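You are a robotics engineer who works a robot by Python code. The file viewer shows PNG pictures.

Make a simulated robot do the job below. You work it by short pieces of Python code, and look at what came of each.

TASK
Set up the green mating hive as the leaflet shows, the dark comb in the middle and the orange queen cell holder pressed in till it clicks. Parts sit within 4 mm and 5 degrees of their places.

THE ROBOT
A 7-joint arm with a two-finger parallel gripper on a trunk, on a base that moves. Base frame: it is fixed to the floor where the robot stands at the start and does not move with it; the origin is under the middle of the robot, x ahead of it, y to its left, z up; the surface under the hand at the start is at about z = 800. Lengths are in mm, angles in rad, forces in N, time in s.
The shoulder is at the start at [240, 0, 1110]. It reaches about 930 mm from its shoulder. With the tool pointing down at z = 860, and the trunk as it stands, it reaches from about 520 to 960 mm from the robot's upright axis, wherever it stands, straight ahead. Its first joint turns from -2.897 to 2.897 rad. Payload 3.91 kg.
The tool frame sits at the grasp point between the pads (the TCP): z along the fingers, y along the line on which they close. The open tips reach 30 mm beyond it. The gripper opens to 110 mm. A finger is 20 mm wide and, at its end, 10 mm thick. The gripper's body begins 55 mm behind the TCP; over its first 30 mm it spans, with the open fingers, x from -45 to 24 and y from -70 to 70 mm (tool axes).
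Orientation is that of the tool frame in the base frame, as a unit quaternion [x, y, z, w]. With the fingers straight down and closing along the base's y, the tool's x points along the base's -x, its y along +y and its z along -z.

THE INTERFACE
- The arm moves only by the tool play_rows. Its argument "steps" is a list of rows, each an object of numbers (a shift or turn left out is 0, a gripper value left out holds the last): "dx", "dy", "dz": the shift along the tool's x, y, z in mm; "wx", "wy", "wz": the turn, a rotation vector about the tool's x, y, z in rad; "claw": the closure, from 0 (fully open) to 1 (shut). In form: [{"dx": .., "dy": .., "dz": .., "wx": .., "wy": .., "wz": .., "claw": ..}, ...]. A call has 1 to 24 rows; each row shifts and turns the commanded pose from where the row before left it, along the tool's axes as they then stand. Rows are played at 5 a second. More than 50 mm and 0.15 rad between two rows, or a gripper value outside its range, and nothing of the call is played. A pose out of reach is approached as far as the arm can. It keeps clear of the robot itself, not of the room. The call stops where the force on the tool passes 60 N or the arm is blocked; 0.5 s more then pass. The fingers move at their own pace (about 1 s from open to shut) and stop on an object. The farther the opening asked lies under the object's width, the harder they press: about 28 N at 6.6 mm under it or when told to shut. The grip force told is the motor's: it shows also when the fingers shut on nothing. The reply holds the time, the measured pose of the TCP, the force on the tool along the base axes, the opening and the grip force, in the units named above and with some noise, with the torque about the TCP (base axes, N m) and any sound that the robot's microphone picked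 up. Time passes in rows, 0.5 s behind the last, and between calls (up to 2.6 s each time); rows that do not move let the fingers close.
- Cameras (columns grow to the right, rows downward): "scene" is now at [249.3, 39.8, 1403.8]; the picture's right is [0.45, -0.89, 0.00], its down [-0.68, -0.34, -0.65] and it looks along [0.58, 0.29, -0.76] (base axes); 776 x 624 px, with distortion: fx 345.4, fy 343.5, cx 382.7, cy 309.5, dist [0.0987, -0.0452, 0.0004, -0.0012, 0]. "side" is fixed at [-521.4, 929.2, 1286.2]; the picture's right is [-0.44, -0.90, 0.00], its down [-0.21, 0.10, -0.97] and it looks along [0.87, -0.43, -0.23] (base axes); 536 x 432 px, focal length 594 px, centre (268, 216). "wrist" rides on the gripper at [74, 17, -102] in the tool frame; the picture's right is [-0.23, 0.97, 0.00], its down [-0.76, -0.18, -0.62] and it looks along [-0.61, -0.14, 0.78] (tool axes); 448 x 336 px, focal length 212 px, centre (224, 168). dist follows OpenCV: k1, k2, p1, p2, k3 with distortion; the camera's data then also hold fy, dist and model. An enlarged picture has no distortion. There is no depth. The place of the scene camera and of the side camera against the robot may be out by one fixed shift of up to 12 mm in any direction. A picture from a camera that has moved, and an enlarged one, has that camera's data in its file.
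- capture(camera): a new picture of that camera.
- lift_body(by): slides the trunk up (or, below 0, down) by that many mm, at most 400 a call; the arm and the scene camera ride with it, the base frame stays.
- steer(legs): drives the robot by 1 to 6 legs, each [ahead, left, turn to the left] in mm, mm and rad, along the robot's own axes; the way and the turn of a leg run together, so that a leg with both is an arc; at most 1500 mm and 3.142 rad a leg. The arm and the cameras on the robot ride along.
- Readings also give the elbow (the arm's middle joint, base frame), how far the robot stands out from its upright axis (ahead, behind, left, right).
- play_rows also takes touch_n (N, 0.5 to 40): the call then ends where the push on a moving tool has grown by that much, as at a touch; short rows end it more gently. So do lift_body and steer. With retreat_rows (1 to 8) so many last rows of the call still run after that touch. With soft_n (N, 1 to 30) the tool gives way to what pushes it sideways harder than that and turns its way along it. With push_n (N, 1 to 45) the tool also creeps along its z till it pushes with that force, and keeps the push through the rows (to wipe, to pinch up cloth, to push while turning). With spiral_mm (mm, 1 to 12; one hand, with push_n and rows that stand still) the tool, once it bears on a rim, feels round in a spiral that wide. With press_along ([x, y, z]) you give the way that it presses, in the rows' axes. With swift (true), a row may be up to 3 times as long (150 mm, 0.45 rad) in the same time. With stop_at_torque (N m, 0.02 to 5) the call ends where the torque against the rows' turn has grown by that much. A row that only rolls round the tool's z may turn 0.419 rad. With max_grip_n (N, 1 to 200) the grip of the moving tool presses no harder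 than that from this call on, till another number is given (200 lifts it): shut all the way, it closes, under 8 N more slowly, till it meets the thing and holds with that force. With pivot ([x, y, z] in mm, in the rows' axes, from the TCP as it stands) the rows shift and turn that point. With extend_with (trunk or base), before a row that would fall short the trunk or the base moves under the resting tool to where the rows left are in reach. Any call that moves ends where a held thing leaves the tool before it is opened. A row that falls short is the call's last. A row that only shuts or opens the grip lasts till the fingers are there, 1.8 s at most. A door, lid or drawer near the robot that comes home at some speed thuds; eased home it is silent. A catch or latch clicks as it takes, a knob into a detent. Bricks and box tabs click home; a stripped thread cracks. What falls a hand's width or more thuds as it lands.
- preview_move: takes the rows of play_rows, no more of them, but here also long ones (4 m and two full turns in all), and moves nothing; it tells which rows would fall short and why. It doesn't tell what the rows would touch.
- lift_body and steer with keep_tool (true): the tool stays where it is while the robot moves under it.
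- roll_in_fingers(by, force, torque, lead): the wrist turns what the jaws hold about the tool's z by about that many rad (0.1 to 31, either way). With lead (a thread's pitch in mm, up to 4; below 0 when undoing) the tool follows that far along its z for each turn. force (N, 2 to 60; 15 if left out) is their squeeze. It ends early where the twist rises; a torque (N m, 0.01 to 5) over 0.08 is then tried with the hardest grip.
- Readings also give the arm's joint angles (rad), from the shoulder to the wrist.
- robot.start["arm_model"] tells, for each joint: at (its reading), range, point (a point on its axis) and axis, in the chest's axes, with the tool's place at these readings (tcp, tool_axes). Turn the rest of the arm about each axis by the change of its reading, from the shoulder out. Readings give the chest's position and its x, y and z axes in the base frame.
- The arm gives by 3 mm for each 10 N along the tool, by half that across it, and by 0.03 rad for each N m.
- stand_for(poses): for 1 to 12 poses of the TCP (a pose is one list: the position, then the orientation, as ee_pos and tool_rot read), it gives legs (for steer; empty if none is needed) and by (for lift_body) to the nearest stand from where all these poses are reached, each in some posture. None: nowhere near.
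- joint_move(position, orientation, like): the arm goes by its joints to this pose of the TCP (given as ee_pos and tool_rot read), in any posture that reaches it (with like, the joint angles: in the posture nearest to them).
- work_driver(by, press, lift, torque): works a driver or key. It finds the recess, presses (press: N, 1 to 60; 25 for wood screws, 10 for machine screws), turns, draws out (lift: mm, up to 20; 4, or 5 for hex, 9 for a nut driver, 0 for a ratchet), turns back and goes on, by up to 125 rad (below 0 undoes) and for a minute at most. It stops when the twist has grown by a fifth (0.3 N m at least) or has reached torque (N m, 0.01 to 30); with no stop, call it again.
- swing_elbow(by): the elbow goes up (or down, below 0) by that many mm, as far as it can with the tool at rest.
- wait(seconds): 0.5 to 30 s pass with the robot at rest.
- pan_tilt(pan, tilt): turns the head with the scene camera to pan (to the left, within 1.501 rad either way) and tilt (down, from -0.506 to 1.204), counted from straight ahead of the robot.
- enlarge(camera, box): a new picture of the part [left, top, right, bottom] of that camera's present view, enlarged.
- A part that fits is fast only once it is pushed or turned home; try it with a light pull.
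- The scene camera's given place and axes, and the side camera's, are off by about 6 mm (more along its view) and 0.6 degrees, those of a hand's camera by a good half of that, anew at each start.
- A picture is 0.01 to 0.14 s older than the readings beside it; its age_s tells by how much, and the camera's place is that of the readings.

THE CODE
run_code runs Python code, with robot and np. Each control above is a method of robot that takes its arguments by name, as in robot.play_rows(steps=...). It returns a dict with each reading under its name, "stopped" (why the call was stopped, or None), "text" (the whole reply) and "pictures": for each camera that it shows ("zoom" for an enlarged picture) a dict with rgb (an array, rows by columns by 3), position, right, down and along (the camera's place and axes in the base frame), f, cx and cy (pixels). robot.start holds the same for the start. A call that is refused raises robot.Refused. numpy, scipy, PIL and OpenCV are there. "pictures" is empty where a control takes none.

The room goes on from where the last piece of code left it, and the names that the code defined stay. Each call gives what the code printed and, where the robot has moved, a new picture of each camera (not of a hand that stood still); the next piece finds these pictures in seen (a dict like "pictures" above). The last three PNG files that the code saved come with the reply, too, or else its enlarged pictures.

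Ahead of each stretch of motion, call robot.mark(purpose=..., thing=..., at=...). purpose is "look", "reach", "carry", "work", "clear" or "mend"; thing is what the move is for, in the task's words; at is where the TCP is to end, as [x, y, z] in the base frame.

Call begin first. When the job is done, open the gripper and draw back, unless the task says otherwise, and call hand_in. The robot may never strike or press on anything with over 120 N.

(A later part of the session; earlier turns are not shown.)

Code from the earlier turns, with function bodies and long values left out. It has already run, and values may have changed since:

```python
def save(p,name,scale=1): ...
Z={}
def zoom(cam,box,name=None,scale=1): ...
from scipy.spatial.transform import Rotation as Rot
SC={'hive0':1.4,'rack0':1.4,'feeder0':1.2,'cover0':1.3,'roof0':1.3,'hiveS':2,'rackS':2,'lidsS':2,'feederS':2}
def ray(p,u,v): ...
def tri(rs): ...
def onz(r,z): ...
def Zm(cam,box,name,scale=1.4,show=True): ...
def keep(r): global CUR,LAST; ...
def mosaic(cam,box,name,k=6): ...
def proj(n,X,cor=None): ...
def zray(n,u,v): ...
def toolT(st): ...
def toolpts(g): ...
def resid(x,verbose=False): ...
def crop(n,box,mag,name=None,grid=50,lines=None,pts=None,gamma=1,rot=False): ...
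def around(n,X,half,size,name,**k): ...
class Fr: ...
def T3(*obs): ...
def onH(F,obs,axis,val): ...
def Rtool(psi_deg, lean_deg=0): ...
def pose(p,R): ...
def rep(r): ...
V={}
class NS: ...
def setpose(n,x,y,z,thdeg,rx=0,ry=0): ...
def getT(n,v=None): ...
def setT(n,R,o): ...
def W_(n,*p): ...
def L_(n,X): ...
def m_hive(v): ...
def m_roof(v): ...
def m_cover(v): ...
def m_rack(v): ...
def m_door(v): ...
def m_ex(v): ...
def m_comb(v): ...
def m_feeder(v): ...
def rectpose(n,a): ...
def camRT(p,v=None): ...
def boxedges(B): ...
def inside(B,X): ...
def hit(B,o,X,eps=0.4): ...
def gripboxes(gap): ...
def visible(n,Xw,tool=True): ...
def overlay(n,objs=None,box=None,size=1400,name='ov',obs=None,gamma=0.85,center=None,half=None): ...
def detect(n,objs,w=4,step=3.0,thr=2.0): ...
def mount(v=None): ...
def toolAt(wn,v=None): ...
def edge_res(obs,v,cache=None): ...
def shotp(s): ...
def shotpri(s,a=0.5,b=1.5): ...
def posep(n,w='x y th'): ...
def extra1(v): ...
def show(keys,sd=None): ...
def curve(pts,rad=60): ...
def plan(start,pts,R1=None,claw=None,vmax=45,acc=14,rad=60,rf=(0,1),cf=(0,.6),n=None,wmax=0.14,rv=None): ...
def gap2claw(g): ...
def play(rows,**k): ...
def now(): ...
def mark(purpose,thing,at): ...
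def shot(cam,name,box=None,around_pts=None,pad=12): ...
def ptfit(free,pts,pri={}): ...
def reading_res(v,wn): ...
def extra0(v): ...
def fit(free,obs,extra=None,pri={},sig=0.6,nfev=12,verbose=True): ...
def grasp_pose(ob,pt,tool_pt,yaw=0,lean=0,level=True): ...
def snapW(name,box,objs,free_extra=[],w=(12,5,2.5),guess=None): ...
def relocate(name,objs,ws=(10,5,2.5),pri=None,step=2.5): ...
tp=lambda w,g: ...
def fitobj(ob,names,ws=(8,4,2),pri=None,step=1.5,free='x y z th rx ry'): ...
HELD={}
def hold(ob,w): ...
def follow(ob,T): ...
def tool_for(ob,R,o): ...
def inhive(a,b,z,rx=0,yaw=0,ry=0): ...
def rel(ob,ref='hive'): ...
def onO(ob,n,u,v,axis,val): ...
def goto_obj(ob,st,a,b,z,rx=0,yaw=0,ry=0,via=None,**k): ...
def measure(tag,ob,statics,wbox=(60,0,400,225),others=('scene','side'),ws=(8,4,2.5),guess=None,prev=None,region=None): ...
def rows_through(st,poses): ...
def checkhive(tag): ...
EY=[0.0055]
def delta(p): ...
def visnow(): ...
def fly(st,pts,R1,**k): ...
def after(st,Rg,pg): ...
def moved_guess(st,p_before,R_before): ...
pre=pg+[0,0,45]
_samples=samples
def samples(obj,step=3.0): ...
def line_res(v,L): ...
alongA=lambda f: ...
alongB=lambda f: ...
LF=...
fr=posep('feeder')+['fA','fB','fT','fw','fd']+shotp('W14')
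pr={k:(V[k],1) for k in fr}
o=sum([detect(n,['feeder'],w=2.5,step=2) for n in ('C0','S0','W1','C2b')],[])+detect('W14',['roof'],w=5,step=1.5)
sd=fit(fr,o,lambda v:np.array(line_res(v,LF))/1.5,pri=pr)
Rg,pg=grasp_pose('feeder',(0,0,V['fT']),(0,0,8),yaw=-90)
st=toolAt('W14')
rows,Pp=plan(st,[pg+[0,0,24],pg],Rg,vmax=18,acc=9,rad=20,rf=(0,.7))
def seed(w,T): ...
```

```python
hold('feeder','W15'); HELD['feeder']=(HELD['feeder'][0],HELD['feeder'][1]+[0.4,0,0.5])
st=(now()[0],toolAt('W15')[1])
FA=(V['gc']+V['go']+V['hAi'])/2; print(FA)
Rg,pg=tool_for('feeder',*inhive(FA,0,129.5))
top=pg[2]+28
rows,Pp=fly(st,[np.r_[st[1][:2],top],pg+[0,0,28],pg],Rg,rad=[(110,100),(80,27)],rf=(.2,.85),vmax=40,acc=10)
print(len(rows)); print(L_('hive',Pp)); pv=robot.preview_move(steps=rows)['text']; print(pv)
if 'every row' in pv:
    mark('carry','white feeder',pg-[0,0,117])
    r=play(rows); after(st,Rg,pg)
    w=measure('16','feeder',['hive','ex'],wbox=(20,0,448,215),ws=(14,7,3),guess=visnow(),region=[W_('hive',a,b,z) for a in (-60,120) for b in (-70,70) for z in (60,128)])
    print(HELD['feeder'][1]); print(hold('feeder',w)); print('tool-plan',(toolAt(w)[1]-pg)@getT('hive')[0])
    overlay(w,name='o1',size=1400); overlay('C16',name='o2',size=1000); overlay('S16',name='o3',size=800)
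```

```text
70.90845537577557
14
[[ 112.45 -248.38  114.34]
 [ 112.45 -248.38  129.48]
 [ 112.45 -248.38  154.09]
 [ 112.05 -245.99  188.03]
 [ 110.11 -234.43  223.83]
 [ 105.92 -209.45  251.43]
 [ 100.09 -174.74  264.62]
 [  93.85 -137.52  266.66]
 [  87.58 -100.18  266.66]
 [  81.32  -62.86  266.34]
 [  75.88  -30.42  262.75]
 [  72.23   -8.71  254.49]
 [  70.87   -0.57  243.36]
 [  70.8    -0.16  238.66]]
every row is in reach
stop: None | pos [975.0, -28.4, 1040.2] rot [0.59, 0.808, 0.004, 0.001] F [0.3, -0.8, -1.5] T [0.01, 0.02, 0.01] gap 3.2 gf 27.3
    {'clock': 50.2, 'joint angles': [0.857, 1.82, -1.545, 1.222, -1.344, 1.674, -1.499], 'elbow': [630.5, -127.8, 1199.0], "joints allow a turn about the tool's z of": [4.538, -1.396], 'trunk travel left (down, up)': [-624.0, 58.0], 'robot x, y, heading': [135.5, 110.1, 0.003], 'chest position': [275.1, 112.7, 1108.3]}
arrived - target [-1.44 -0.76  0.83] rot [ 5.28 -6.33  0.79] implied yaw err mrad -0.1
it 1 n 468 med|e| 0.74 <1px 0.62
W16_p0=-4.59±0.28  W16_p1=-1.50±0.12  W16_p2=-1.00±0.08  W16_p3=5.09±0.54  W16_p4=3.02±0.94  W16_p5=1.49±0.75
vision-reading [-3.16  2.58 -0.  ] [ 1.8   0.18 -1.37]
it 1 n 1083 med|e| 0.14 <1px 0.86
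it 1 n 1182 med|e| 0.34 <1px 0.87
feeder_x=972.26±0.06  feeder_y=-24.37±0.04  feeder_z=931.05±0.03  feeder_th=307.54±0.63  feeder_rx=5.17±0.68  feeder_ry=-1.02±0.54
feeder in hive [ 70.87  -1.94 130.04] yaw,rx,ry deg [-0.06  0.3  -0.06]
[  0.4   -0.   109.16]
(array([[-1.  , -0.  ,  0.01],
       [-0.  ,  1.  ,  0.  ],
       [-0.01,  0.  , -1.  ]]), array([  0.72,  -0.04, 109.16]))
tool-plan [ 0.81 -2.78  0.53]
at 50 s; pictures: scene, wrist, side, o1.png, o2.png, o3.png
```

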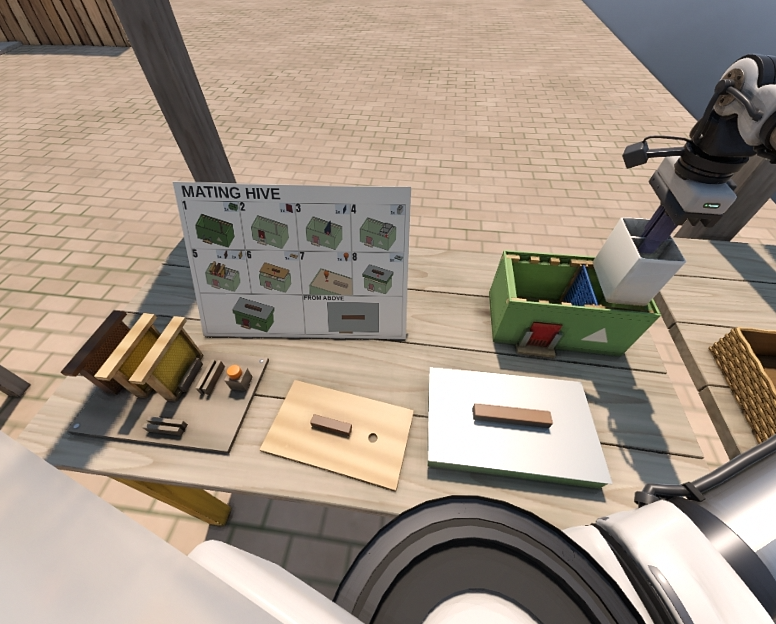

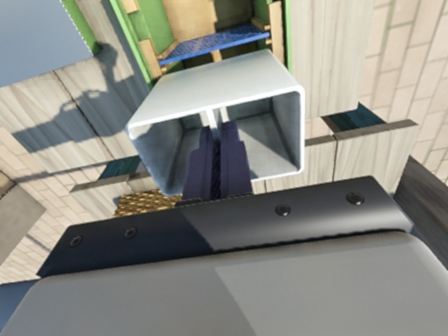

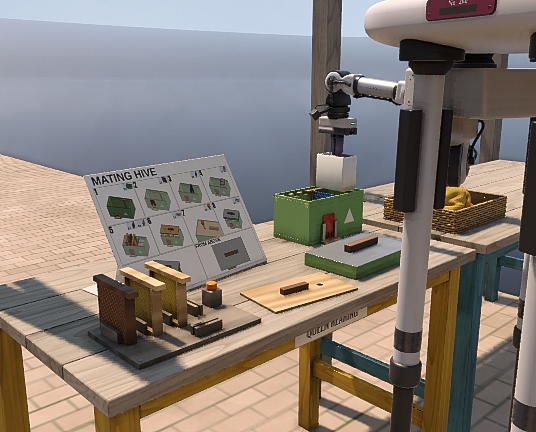

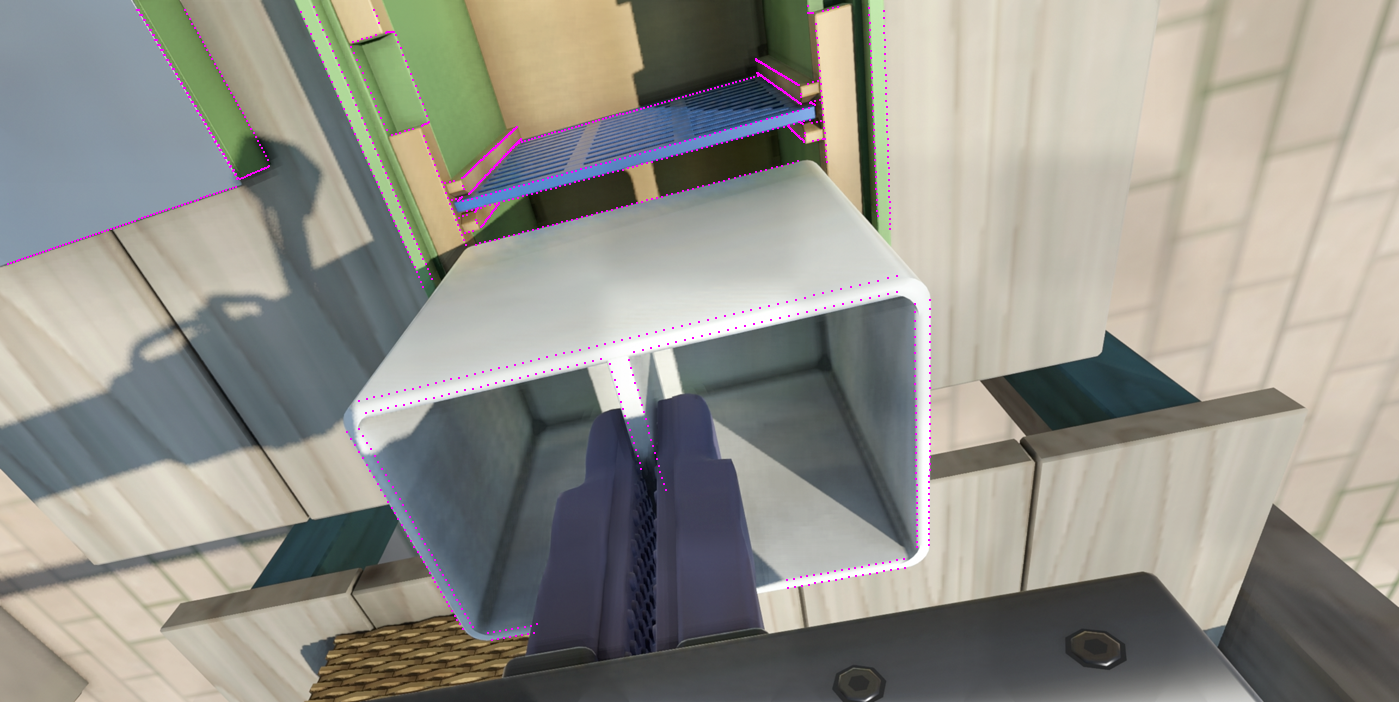

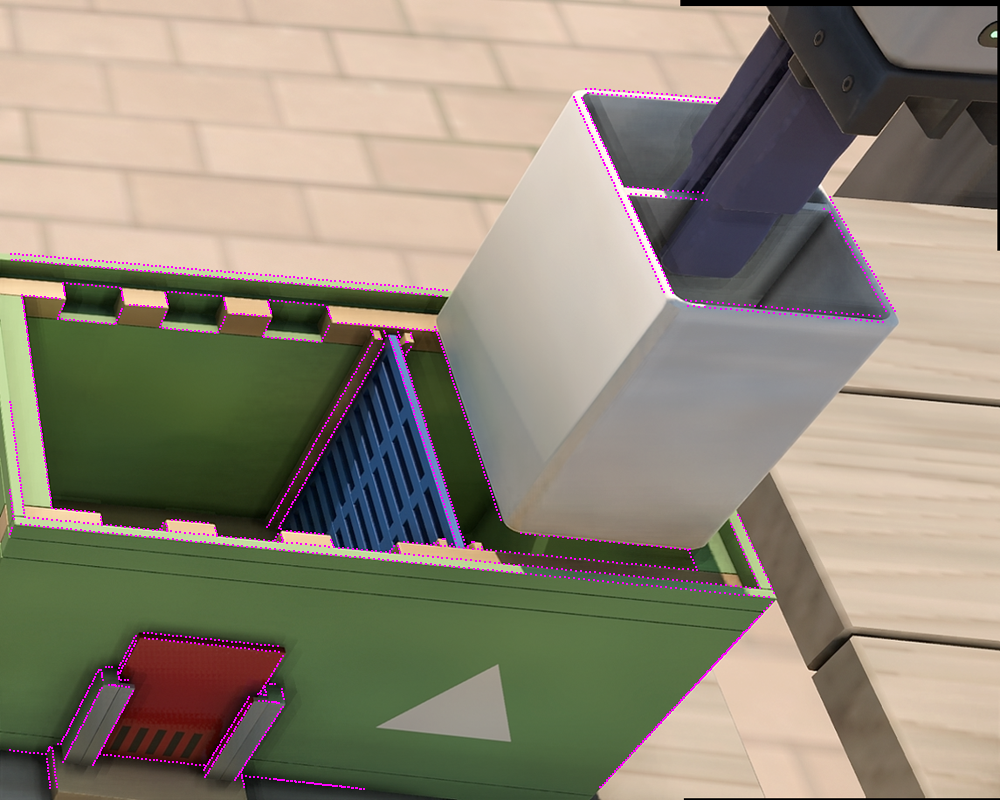

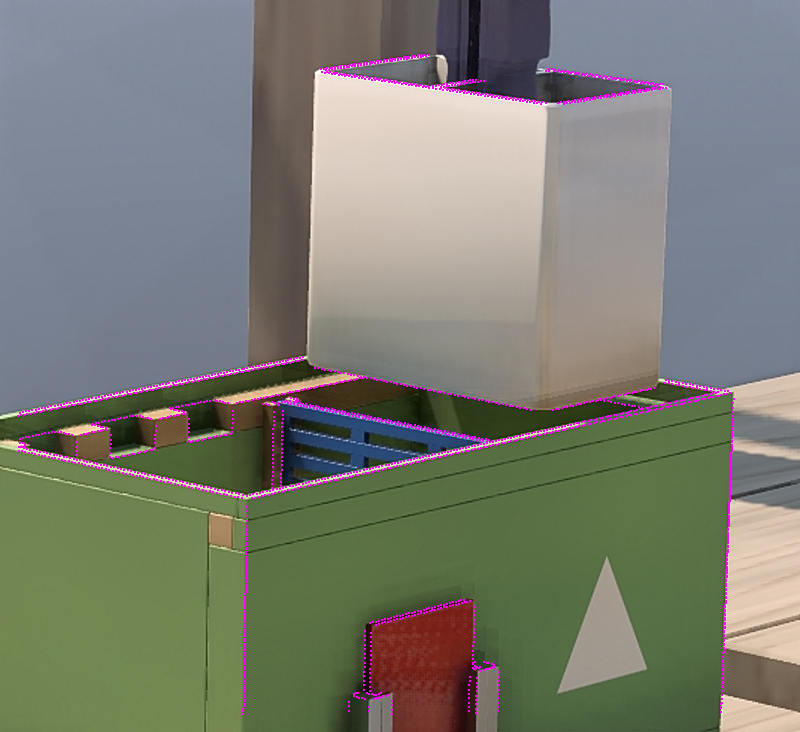

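```python
st=toolAt('W16')
zs=[128,125,121,116,108,98,88,78,68,58,48,38,29,22,17,13.5,11]
poses=[tool_for('feeder',*inhive(FA+.1,-0.3,z,rx=0.1)) for z in zs]
poses[0]=(poses[0][0],poses[0][1]*.7+.3*(st[1]-[0,0,2]))
rows=rows_through(st,poses); p_before=now()[1]
r=play(rows,touch_n=5)
print('moved',(now()[1]-p_before)@getT('hive')[0],'planned',(poses[-1][1]-st[1])@getT('hive')[0])
g=(now()[0],st[1]+now()[1]-p_before)
w=measure('17','feeder',['hive','ex'],wbox=(20,0,448,215),ws=(10,6,3),guess=g,others=('scene',))
print('tool in hive',L_('hive',toolAt(w)[1])); checkhive('17')
overlay(w,name='o1',size=1400); overlay('C17',name='o2',size=900)
```

```text
stop: None | pos [977.2, -28.7, 923.4] rot [0.59, 0.808, 0.004, 0.001] F [-1.6, 1.9, 0.1] T [0.0, 0.01, 0.0] gap 3.2 gf 27.9
    {'clock': 55.7, 'joint angles': [0.871, 1.67, -1.653, 1.288, -1.45, 1.517, -1.47], 'elbow': [633.9, -139.1, 1144.6], "joints allow a turn about the tool's z of": [4.538, -1.396], 'trunk travel left (down, up)': [-624.0, 58.0], 'robot x, y, heading': [135.5, 110.2, 0.003], 'chest position': [274.9, 112.9, 1108.4]}
moved [   0.95    2.   -116.8 ] planned [   0.25    2.02 -119.04]
it 1 n 364 med|e| 0.78 <1px 0.6
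W17_p0=-3.00±0.10  W17_p1=-3.76±0.05  W17_p2=-3.09±0.02  W17_p3=2.83±0.35  W17_p4=3.15±0.56  W17_p5=3.22±0.40
vision-reading [-3.16  2.91  0.4 ] [ 1.31 -2.26 -1.15]
it 1 n 748 med|e| 0.15 <1px 0.83
it 2 n 471 med|e| 0.57 <1px 0.83
feeder_x=973.97±0.08  feeder_y=-24.16±0.12  feeder_z=814.15±0.04  feeder_th=304.44±0.71  feeder_rx=2.43±0.94  feeder_ry=10.30±1.10
feeder in hive [71.19 -0.26 13.15] yaw,rx,ry deg [-0.24  0.14  0.59]
tool in hive [ 72.77  -0.68 122.79]
hive moved (side cam) [ 0.33  0.11 -0.32] [np.float64(0.08), np.float64(0.05), np.float64(0.33)]
at 56 s; pictures: scene, wrist, side, o1.png, o2.png
```

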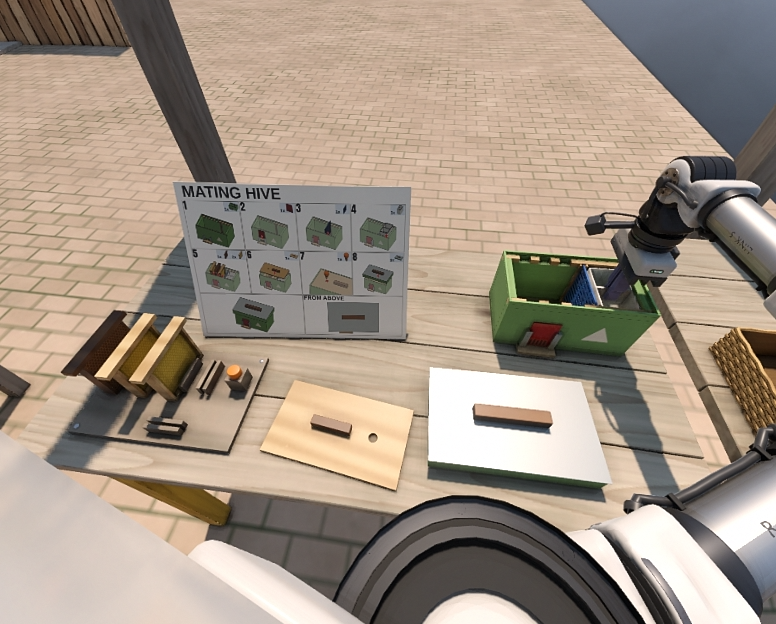

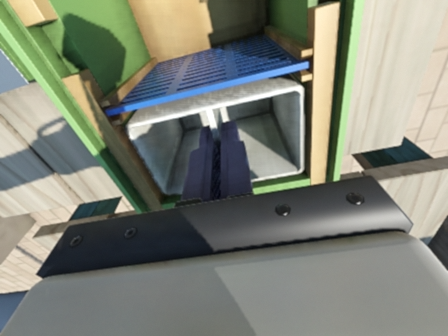

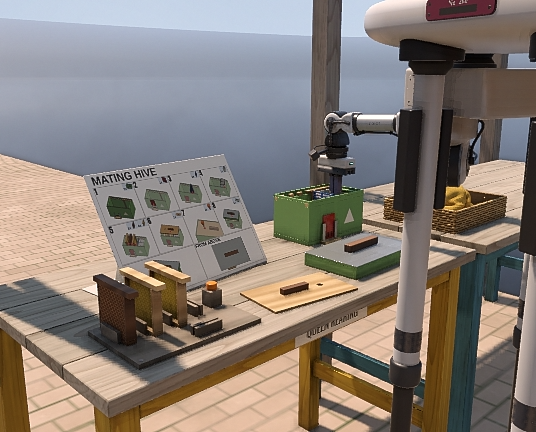

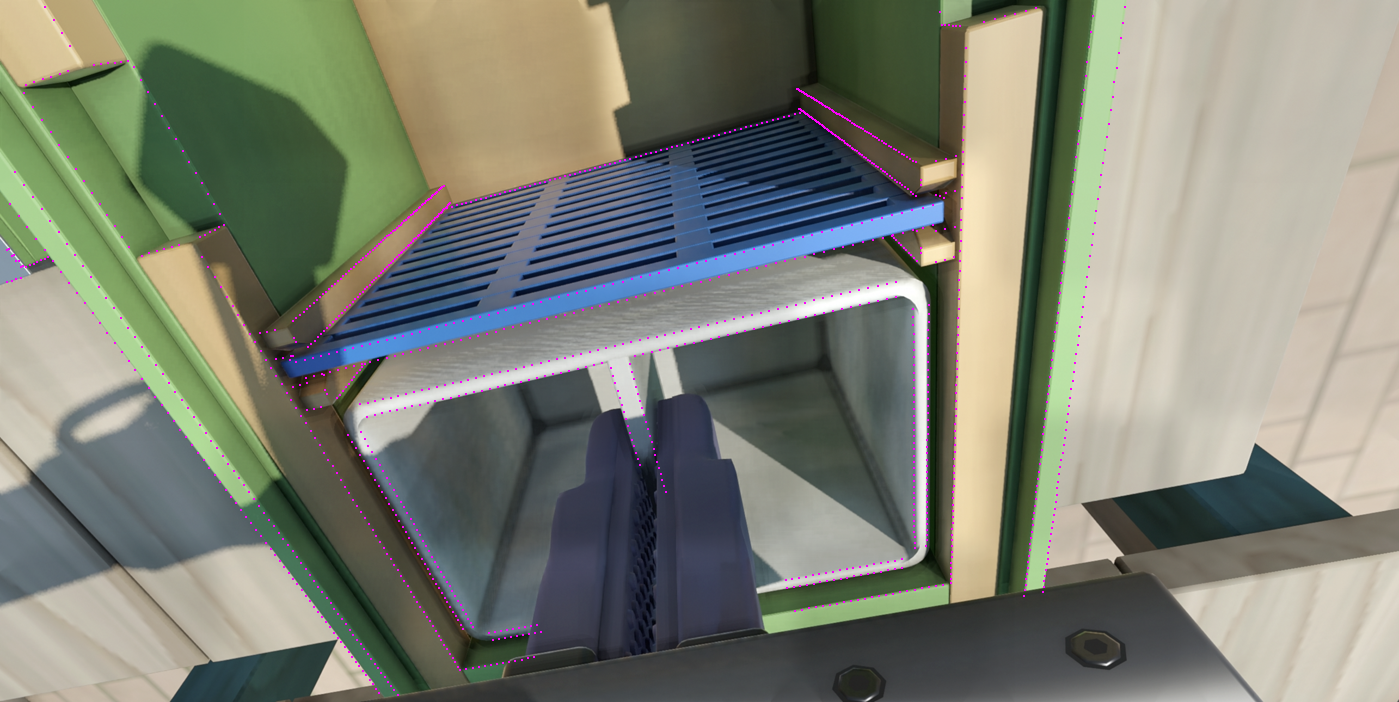

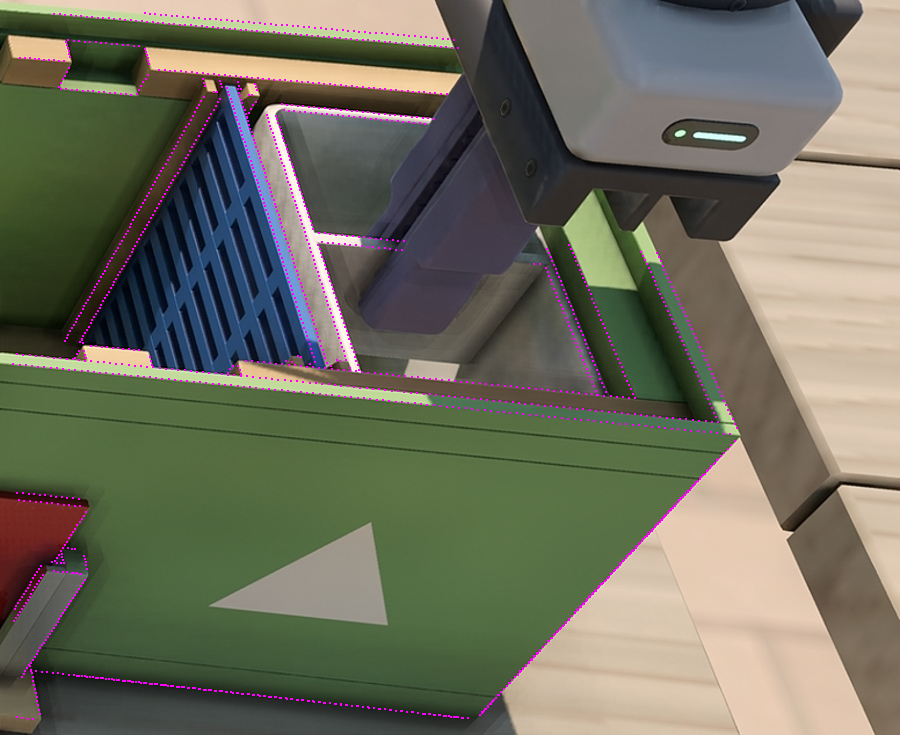

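```python
st=toolAt('W17'); setT('feeder',*inhive(71.2,-0.3,12)); HELD.pop('feeder')
r=play([{'dx':0.8,'dz':1.3}],touch_n=5)
mark('clear','white feeder',st[1]+[0,0,52])
rows,Pp=plan(st,[st[1]+[0,0,53]],vmax=25,acc=12)
r=play([{'claw':gap2claw(36)}]+rows)
st=visnow()
Rg,pg=grasp_pose('dark',(0,0,V['mT']),(0,0,18))
pre=pg+[0,0,40]; print(pg)
mid=W_('rack',590,185,235)
rows,Pp=fly(st,[st[1]+[-25,10,50],mid,pre+[0,0,55],pre],Rg,rad=[(50,100),(150,150),(120,54)],rf=(0.1,.85),vmax=49,acc=14)
print(len(rows)); print(np.c_[L_('rack',Pp),L_('hive',Pp)]); pv=robot.preview_move(steps=rows)['text']; print(pv)
```

```text
stop: None | pos [977.3, -28.3, 923.1] rot [0.59, 0.808, 0.002, 0.001] F [0.8, 0.8, 0.4] T [-0.06, 0.03, 0.02] gap 3.2 gf 28.2
    {'clock': 56.2, 'joint angles': [0.871, 1.67, -1.653, 1.29, -1.452, 1.515, -1.47], 'elbow': [633.9, -139.1, 1144.6], "joints allow a turn about the tool's z of": [4.538, -1.396], 'trunk travel left (down, up)': [-624.0, 58.0], 'robot x, y, heading': [135.5, 110.1, 0.003], 'chest position': [274.9, 112.7, 1108.4]}
stop: None | pos [977.3, -28.5, 972.8] rot [0.59, 0.808, 0.002, 0.001] F [0.0, -0.9, -0.8] T [0.01, 0.02, 0.01] gap 36.1 gf 0.1
    {'clock': 58.4, 'joint angles': [0.866, 1.737, -1.604, 1.267, -1.401, 1.585, -1.48], 'elbow': [629.9, -136.7, 1170.7], "joints allow a turn about the tool's z of": [4.538, -1.396], 'trunk travel left (down, up)': [-624.0, 58.0], 'robot x, y, heading': [135.5, 110.1, 0.003], 'chest position': [274.9, 112.7, 1108.4]}
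[486.5  738.51 929.78]
24
[[ 902.8   350.74  179.18   69.91   -2.4   179.18]
 [ 892.69  341.74  195.74   59.79  -11.39  195.74]
 [ 867.4   325.26  212.95   34.47  -27.83  212.95]
 [ 827.23  303.33  223.4    -5.73  -49.71  223.4 ]
 [ 785.24  282.35  226.51  -47.75  -70.63  226.51]
 [ 743.04  261.6   228.32  -89.97  -91.32  228.32]
 [ 700.7   241.14  230.08 -132.34 -111.72  230.08]
 [ 657.46  222.65  231.47 -175.61 -130.15  231.47]
 [ 613.26  206.54  232.43 -219.82 -146.21  232.43]
 [ 568.25  192.84  232.94 -264.85 -159.84  232.94]
 [ 522.56  181.64  233.02 -310.57 -170.98  233.02]
 [ 476.32  172.93  232.65 -356.81 -179.63  232.65]
 [ 429.7   166.64  231.86 -403.45 -185.85  231.86]
 [ 382.97  161.17  230.94 -450.18 -191.26  230.94]
 [ 336.24  155.7   230.01 -496.92 -196.66  230.01]
 [ 289.51  150.24  229.08 -543.66 -202.06  229.08]
 [ 242.78  144.77  228.15 -590.39 -207.47  228.15]
 [ 196.05  139.3   227.22 -637.13 -212.87  227.22]
 [ 149.32  133.83  226.29 -683.87 -218.27  226.29]
 [ 102.68  128.38  223.61 -730.52 -223.67  223.61]
 [  57.28  123.06  213.03 -775.93 -228.92  213.03]
 [  30.29  119.91  193.96 -802.91 -232.04  193.96]
 [  22.91  119.04  175.48 -810.3  -232.89  175.48]
 [  22.53  119.    168.77 -810.67 -232.93  168.77]]
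every row is in reach
at 58 s; pictures: scene, wrist, side
```

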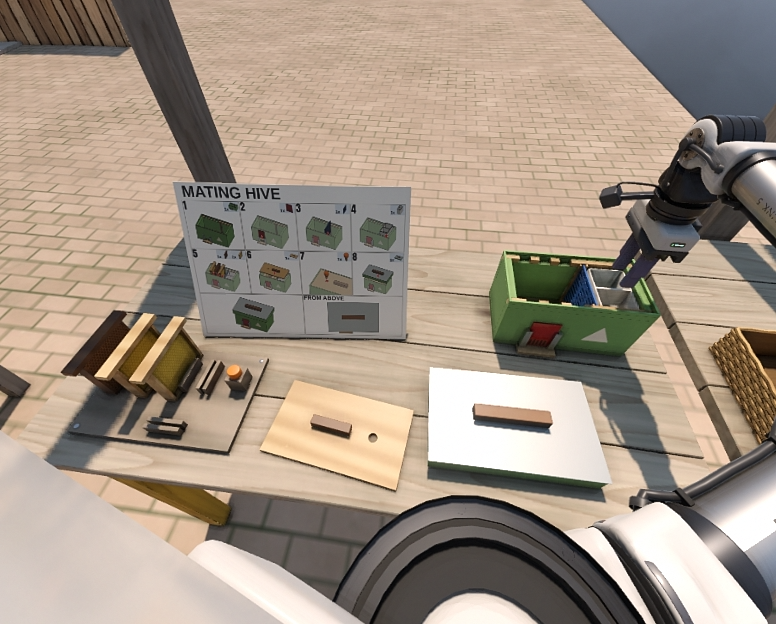

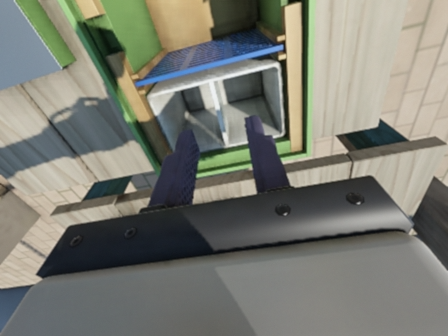

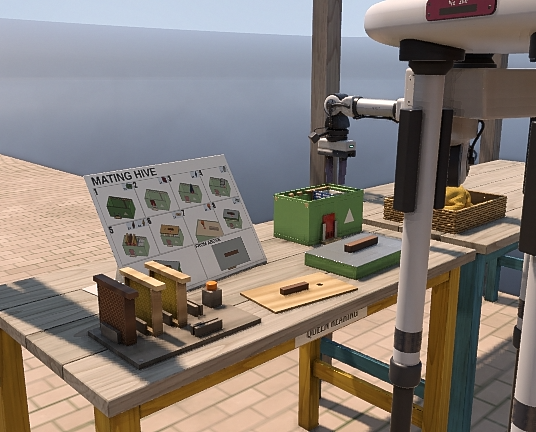

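```python
mark('reach','dark comb',pg)
r=play(rows); after(st,Rg,pre)
w=measure('18',None,['rack','dark','l1','l2'],wbox=(0,0,380,215),ws=(16,8,3),guess=visnow())
print('tool-pre',(toolAt(w)[1]-pre)@getT('rack')[0])
overlay(w,name='o1',size=1400)
```

```text
stop: None | pos [488.1, 743.0, 970.1] rot [-0.152, 0.988, -0.002, -0.002] F [-0.1, -0.2, 0.1] T [0.01, -0.01, 0.01] gap 36.1 gf 0.1
    {'clock': 63.7, 'joint angles': [-0.827, 1.74, -1.651, 1.134, -1.381, 1.573, -1.494], 'elbow': [589.5, 393.7, 1169.5], "joints allow a turn about the tool's z of": [4.538, -1.396], 'trunk travel left (down, up)': [-624.0, 58.0], 'robot x, y, heading': [135.5, 110.1, 0.003], 'chest position': [275.4, 112.2, 1110.2]}
arrived - target [3.04 1.99 0.62] rot [-4.56  3.35 -0.35] implied yaw err mrad -4.0
it 2 n 989 med|e| 0.67 <1px 0.63
W18_p0=-2.32±0.05  W18_p1=0.84±0.05  W18_p2=0.33±0.04  W18_p3=1.19±0.21  W18_p4=-0.95±0.20  W18_p5=-0.79±0.16
vision-reading [ 1.93 -3.11 -0.45] [ 0.14 -1.15 -2.83]
tool-pre [-0.24  3.78 -0.13]
at 64 s; pictures: scene, wrist, side, o1.png
```

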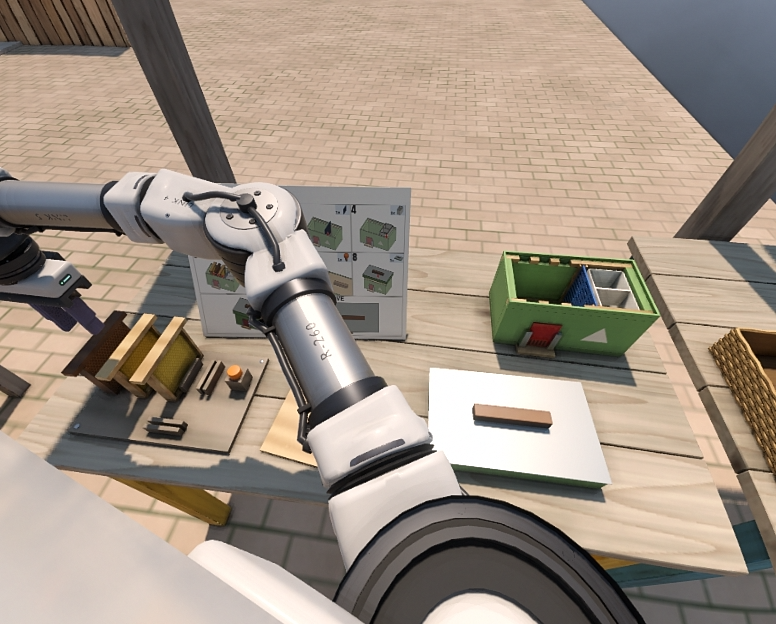

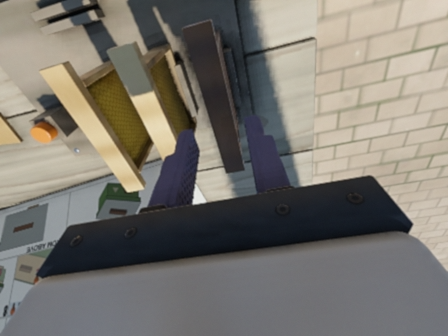

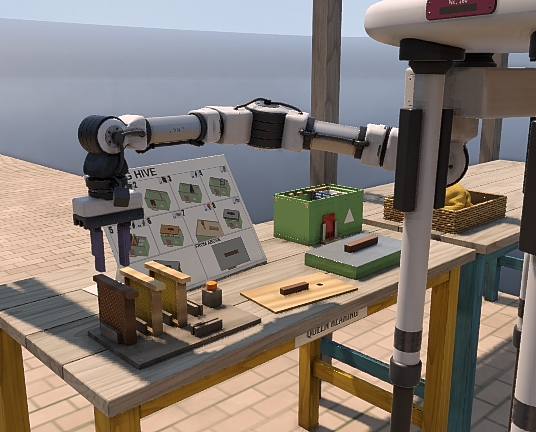

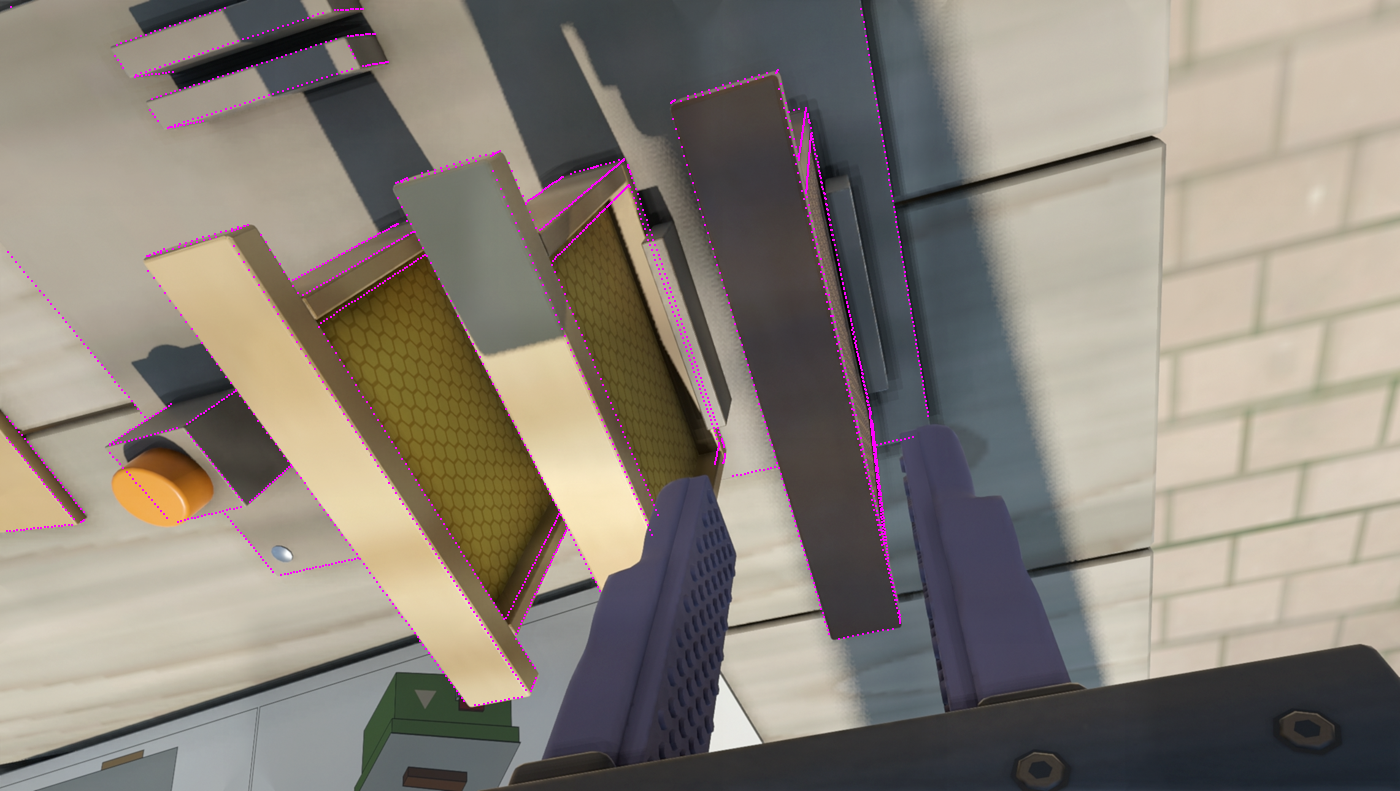

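```python
EY[0]=0.0
def pick_comb(ob,w,statics,tag):
    Rg,pg=grasp_pose(ob,(0,0,V['mT']),(0,0,18))
    st=toolAt(w)
    rows,Pp=plan(st,[pg+[0,0,20],pg],Rg,vmax=18,acc=9,rad=18,rf=(0,.7))
    r=play(rows+[{'claw':1.0}],max_grip_n=25)
    w=measure(tag,None,statics,wbox=(0,0,380,215),ws=(10,6,3),guess=(Rg,pg))
    print('tool-plan',(toolAt(w)[1]-pg)@getT('rack')[0])
    B=[W_(ob,a,b,z) for a in (-10,10) for b in (-63,63) for z in (0,100)]
    shot('side','S'+tag,around_pts=B,pad=6)
    fitobj(ob,[w,'S'+tag],ws=(6,3,2)); print(hold(ob,w))
    overlay(w,name='o1',size=1300); overlay('S'+tag,name='o2',size=600)
    return w
w=pick_comb('dark','W18',['rack','l1','l2'],'19')
```

```text
stop: None | pos [485.2, 740.9, 929.7] rot [-0.154, 0.988, 0.004, 0.0] F [-1.0, -0.3, 0.0] T [0.0, 0.01, 0.0] gap 19.0 gf 24.1
    {'clock': 65.9, 'joint angles': [-0.813, 1.693, -1.682, 1.182, -1.421, 1.508, -1.471], 'elbow': [595.9, 396.8, 1149.6], "joints allow a turn about the tool's z of": [4.538, -1.396], 'trunk travel left (down, up)': [-624.0, 58.0], 'robot x, y, heading': [135.5, 110.1, 0.003], 'chest position': [275.5, 112.1, 1110.2]}
it 2 n 560 med|e| 0.67 <1px 0.71
W19_p0=-1.54±0.05  W19_p1=1.67±0.05  W19_p2=0.17±0.05  W19_p3=1.62±0.21  W19_p4=-1.68±0.22  W19_p5=0.11±0.19
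vision-reading [ 1.47 -3.26  0.92] [-1.44 -2.73 -0.05]
tool-plan [ 0.89 -0.1   0.84]
it 1 n 746 med|e| 0.33 <1px 0.86
dark_x=486.22±0.03  dark_y=738.95±0.03  dark_z=811.46±0.04  dark_th=304.39±0.44  dark_rx=-0.30±0.35  dark_ry=11.55±0.35
(array([[ 0.  , -1.  , -0.  ],
       [-1.  , -0.  , -0.01],
       [ 0.01,  0.  , -1.  ]]), array([  0.43,   0.71, 119.16]))
at 66 s; pictures: scene, wrist, side, o1.png, o2.png
```

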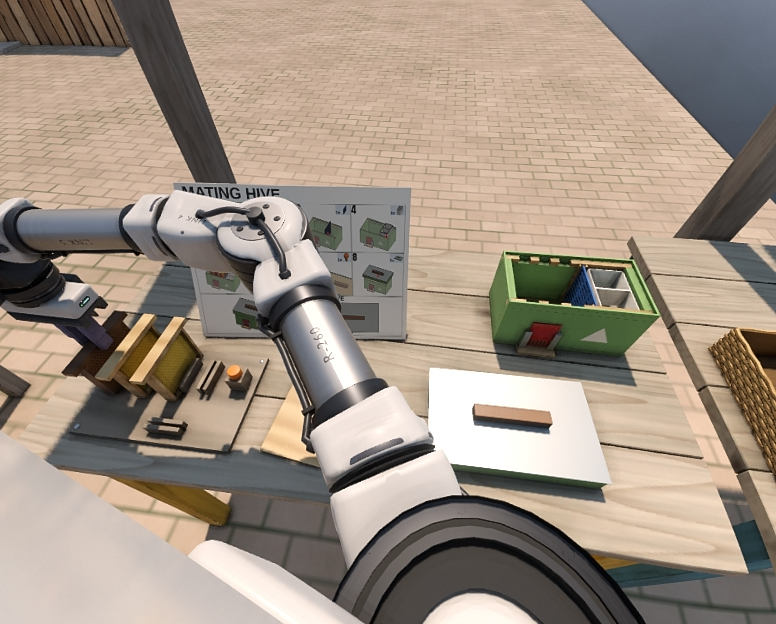

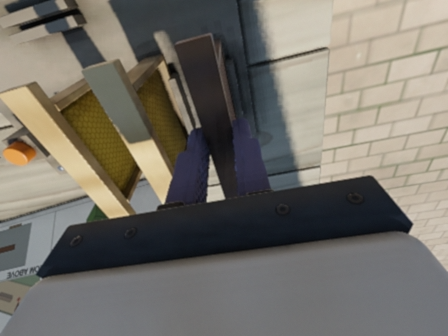

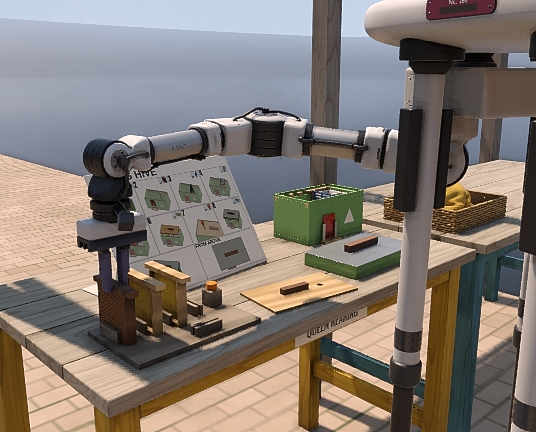

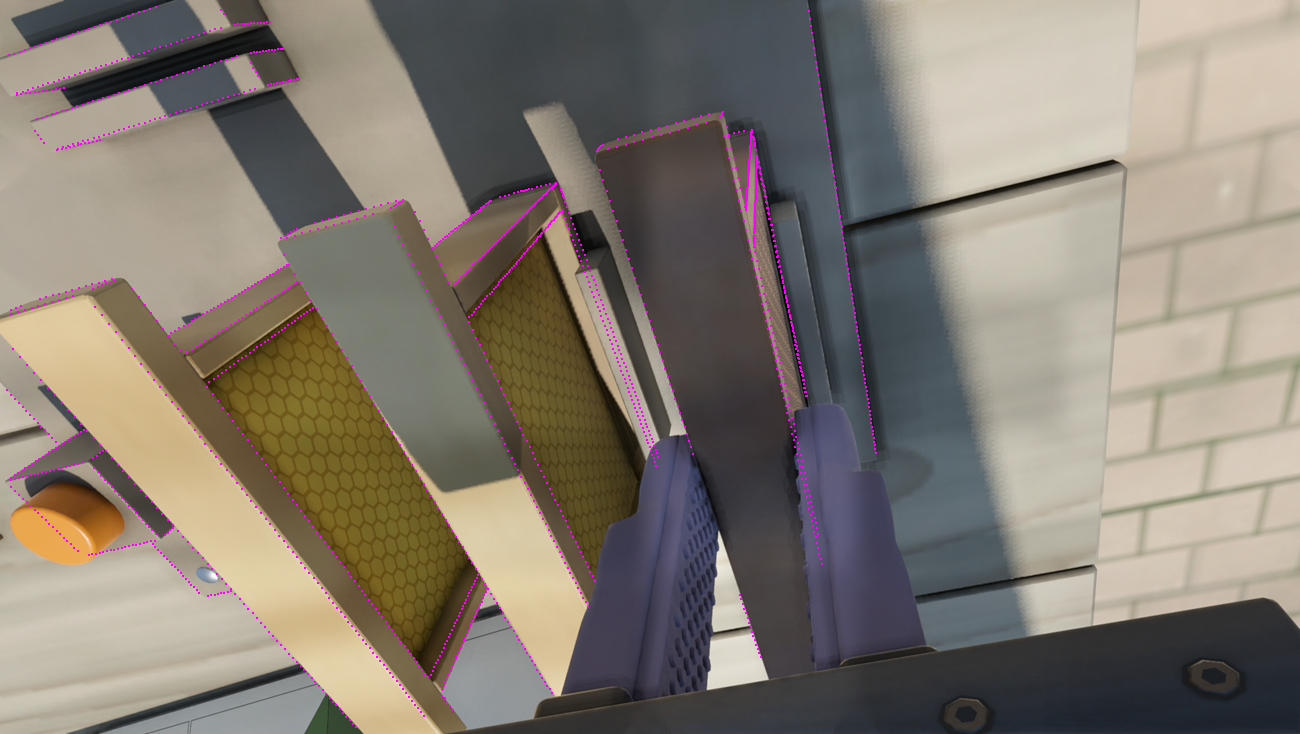

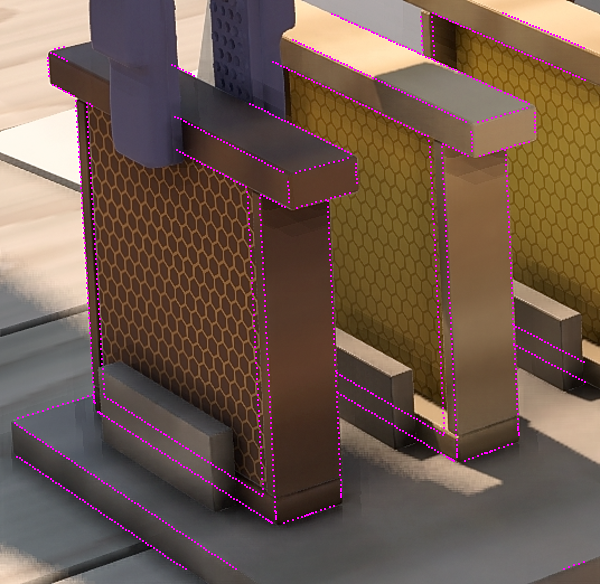

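```python
def carry_comb(ob,w,a,label,lift_r=(45,90),zc=158):
    st=toolAt(w)
    Rg,pg=tool_for(ob,*inhive(a,0,134))
    top=pg[2]+zc-134
    mid=W_('rack',590,170,0); mid[2]=top
    rows,Pp=fly(st,[np.r_[st[1][:2],top],mid,np.r_[pg[:2],top],pg],Rg,rad=[lift_r,(150,150),(70,zc-135)],rf=(.25,.8),vmax=49.5,acc=14)
    print(len(rows)); print(np.c_[L_('rack',Pp),L_('hive',Pp)][[0,1,2,3,4,5,12,13,14,15,-6,-5,-4,-3,-2,-1]])
    return st,rows,Rg,pg
st,rows,Rg,pg=carry_comb('dark','W19',V['nc'],'dark comb')
print(robot.preview_move(steps=rows[:24])['text'])
# notch size from the close pictures of the hive
V['hBn']=64.0
o=sum([detect(n,['hive'],w=3,step=1.5) for n in ('W11','W12','W13','W16')],[])
sd=fit(['hBn','nw','nc','npi','hN'],o,pri={k:(V[k],.5) for k in ['hBn','nw','nc','npi','hN']}); show(['hBn','nw','nc','npi','hN'],sd)
around('W12',W_('hive',-20,-60,115),(420,150),1500,'o1',gamma=.7); around('W11',W_('hive',-40,60,115),(330,110),1500,'o2',gamma=.7)
```

```text
23
[[  30.58  118.78  137.97 -802.63 -233.16  137.97]
 [  30.58  118.78  160.26 -802.63 -233.16  160.26]
 [  30.58  118.78  196.48 -802.63 -233.16  196.48]
 [  32.92  118.99  245.44 -800.29 -232.95  245.44]
 [  71.58  122.58  272.44 -761.62 -229.42  272.44]
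 [ 120.28  127.1   277.17 -712.91 -224.96  277.17]
 [ 463.53  159.29  277.17 -369.62 -193.25  277.17]
 [ 512.    167.9   277.17 -321.14 -184.7   277.17]
 [ 559.29  181.55  277.17 -273.83 -171.12  277.17]
 [ 604.71  200.54  277.17 -228.39 -152.2   277.17]
 [ 686.97  254.26  277.17 -146.05  -98.59  277.17]
 [ 723.8   286.96  277.17 -109.18  -65.94  277.17]
 [ 760.1   319.49  276.74  -72.83  -33.45  276.74]
 [ 785.68  342.41  271.56  -47.22  -10.57  271.56]
 [ 798.11  353.55  259.94  -34.78    0.55  259.94]
 [ 799.06  354.4   253.17  -33.82    1.41  253.17]]
every row is in reach
it 1 n 5589 med|e| 0.43 <1px 0.81
hBn=64.18±0.04  nw=10.79±0.01  nc=-39.57±0.01  npi=37.63±0.01  hN=110.43±0.04
at 66 s; pictures: scene, wrist, side, o1.png, o2.png
```

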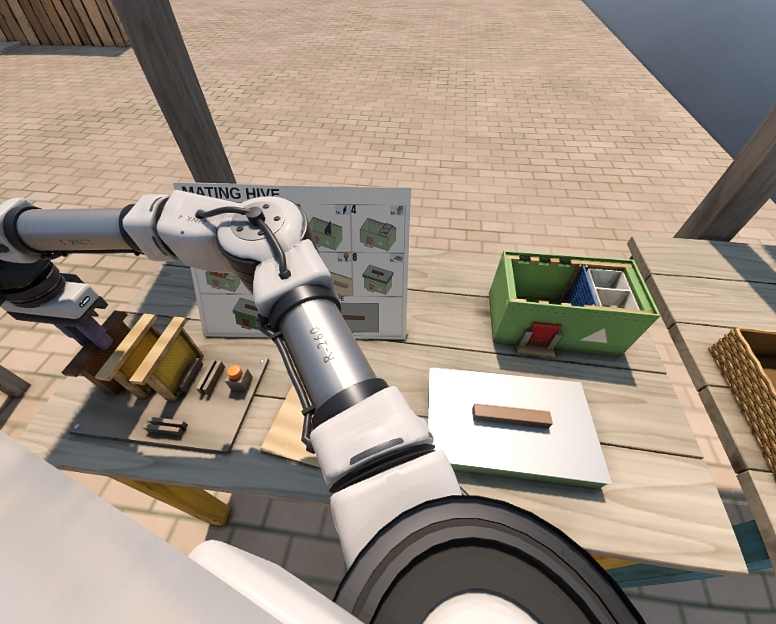

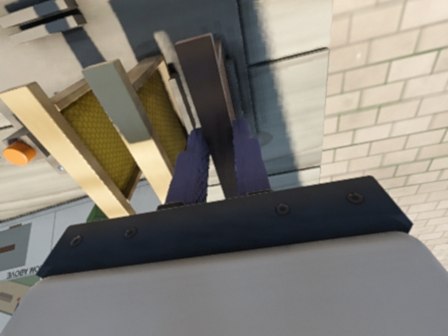

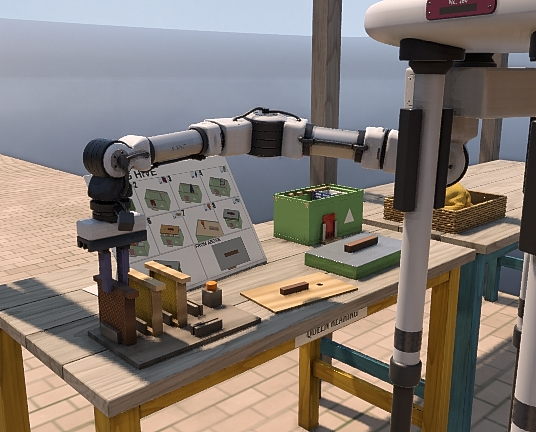

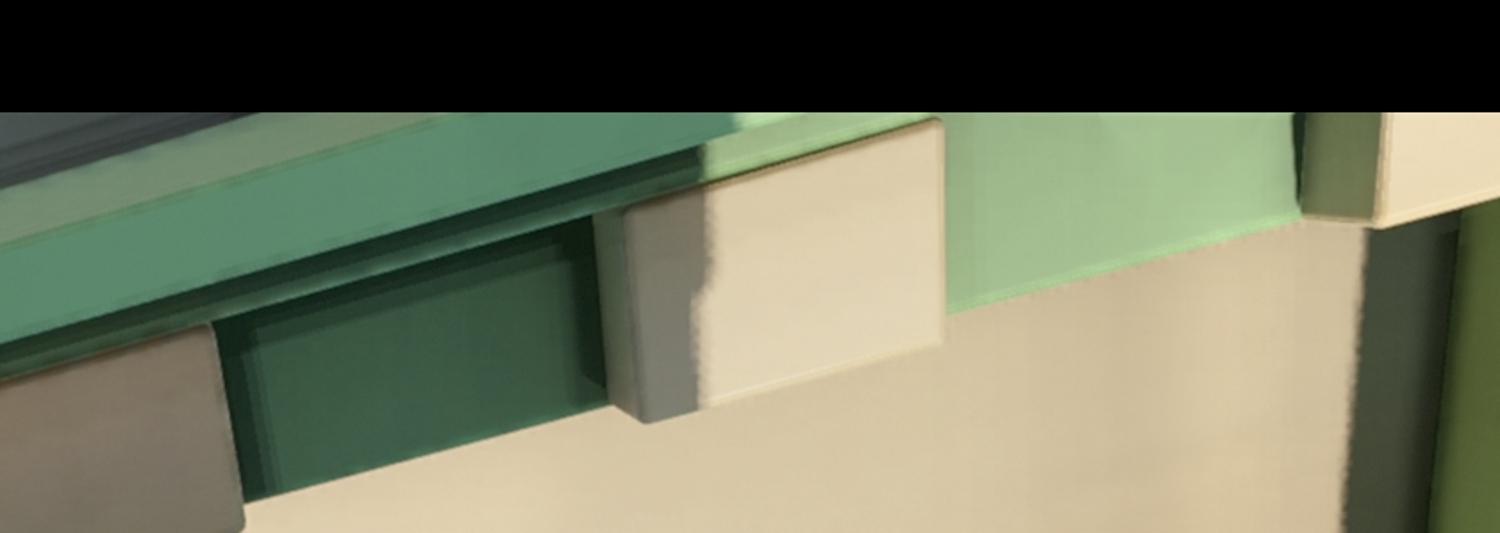

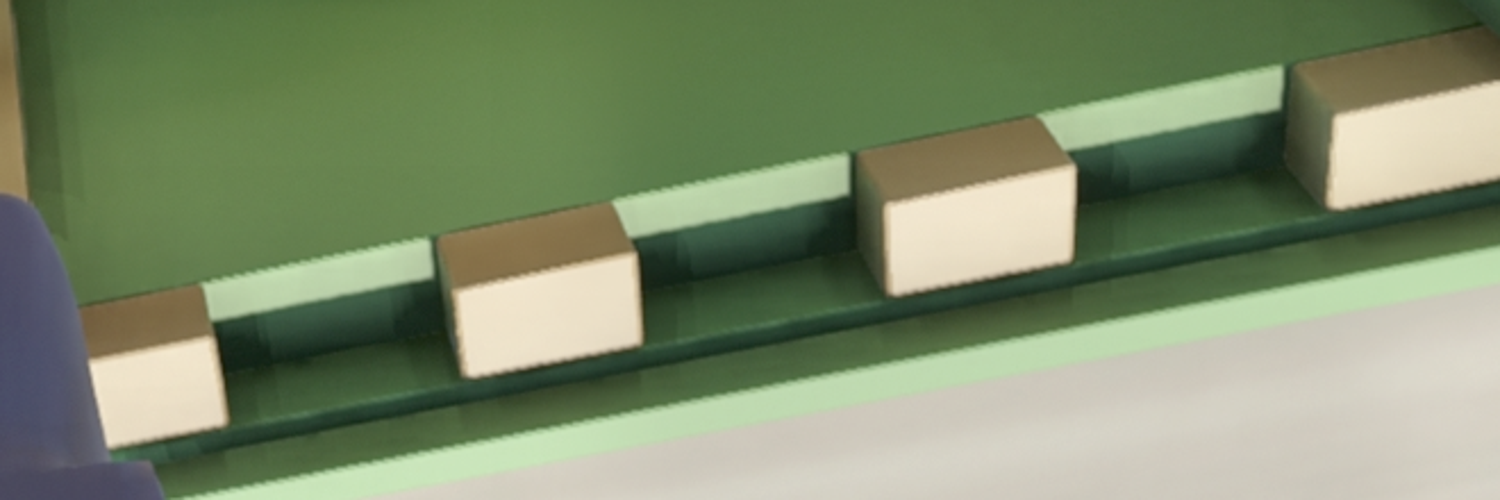

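```python
REG=[W_('hive',a,b,z) for a in (-120,60) for b in (-70,70) for z in (70,128)]
mark('carry','dark comb',pg-[0,0,115])
r=play(rows); after(st,Rg,pg)
w=measure('20','dark',['hive','ex'],wbox=(20,0,420,215),ws=(14,7,3),guess=visnow(),region=REG)
print(HELD['dark'][1]); print(hold('dark',w)); print('tool-plan',(toolAt(w)[1]-pg)@getT('hive')[0])
overlay(w,name='o1',size=1300); overlay('C20',name='o2',size=900)
```

```text
stop: None | pos [940.0, 78.3, 1056.7] rot [-0.155, 0.988, -0.005, 0.002] F [0.3, 0.1, -0.3] T [0.01, -0.02, 0.0] gap 19.2 gf 23.5
    {'clock': 70.9, 'joint angles': [0.796, 1.752, -1.379, 1.456, -1.419, 1.778, -2.765], 'elbow': [645.9, -116.7, 1180.3], "joints allow a turn about the tool's z of": [5.934, -0.175], 'trunk travel left (down, up)': [-624.0, 58.0], 'robot x, y, heading': [135.5, 110.1, 0.003], 'chest position': [275.5, 112.2, 1110.3]}
arrived - target [-2.26 -0.53  2.83] rot [-4.8  -0.26 -2.21] implied yaw err mrad -2.7
it 1 n 1395 med|e| 0.5 <1px 0.77
W20_p0=3.98±0.10  W20_p1=-2.53±0.07  W20_p2=-0.89±0.05  W20_p3=-1.87±0.23  W20_p4=-0.29±0.33  W20_p5=0.85±0.24
vision-reading [-2.59  3.49 -1.25] [ 1.83 -3.11  0.62]
it 0 n 1463 med|e| 0.15 <1px 0.92
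it 1 n 1332 med|e| 0.46 <1px 0.86
dark_x=937.80±0.04  dark_y=81.17±0.02  dark_z=936.61±0.04  dark_th=308.51±0.39  dark_rx=1.33±0.40  dark_ry=-7.03±0.30
dark in hive [-40.15  -2.72 135.6 ] yaw,rx,ry deg [-0.    0.08 -0.4 ]
[  0.43   0.71 119.16]
(array([[ 0., -1., -0.],
       [-1., -0., -0.],
       [ 0.,  0., -1.]]), array([  0.52,   0.44, 118.85]))
tool-plan [-1.28 -2.91  1.28]
at 71 s; pictures: scene, wrist, side, o1.png, o2.png
```

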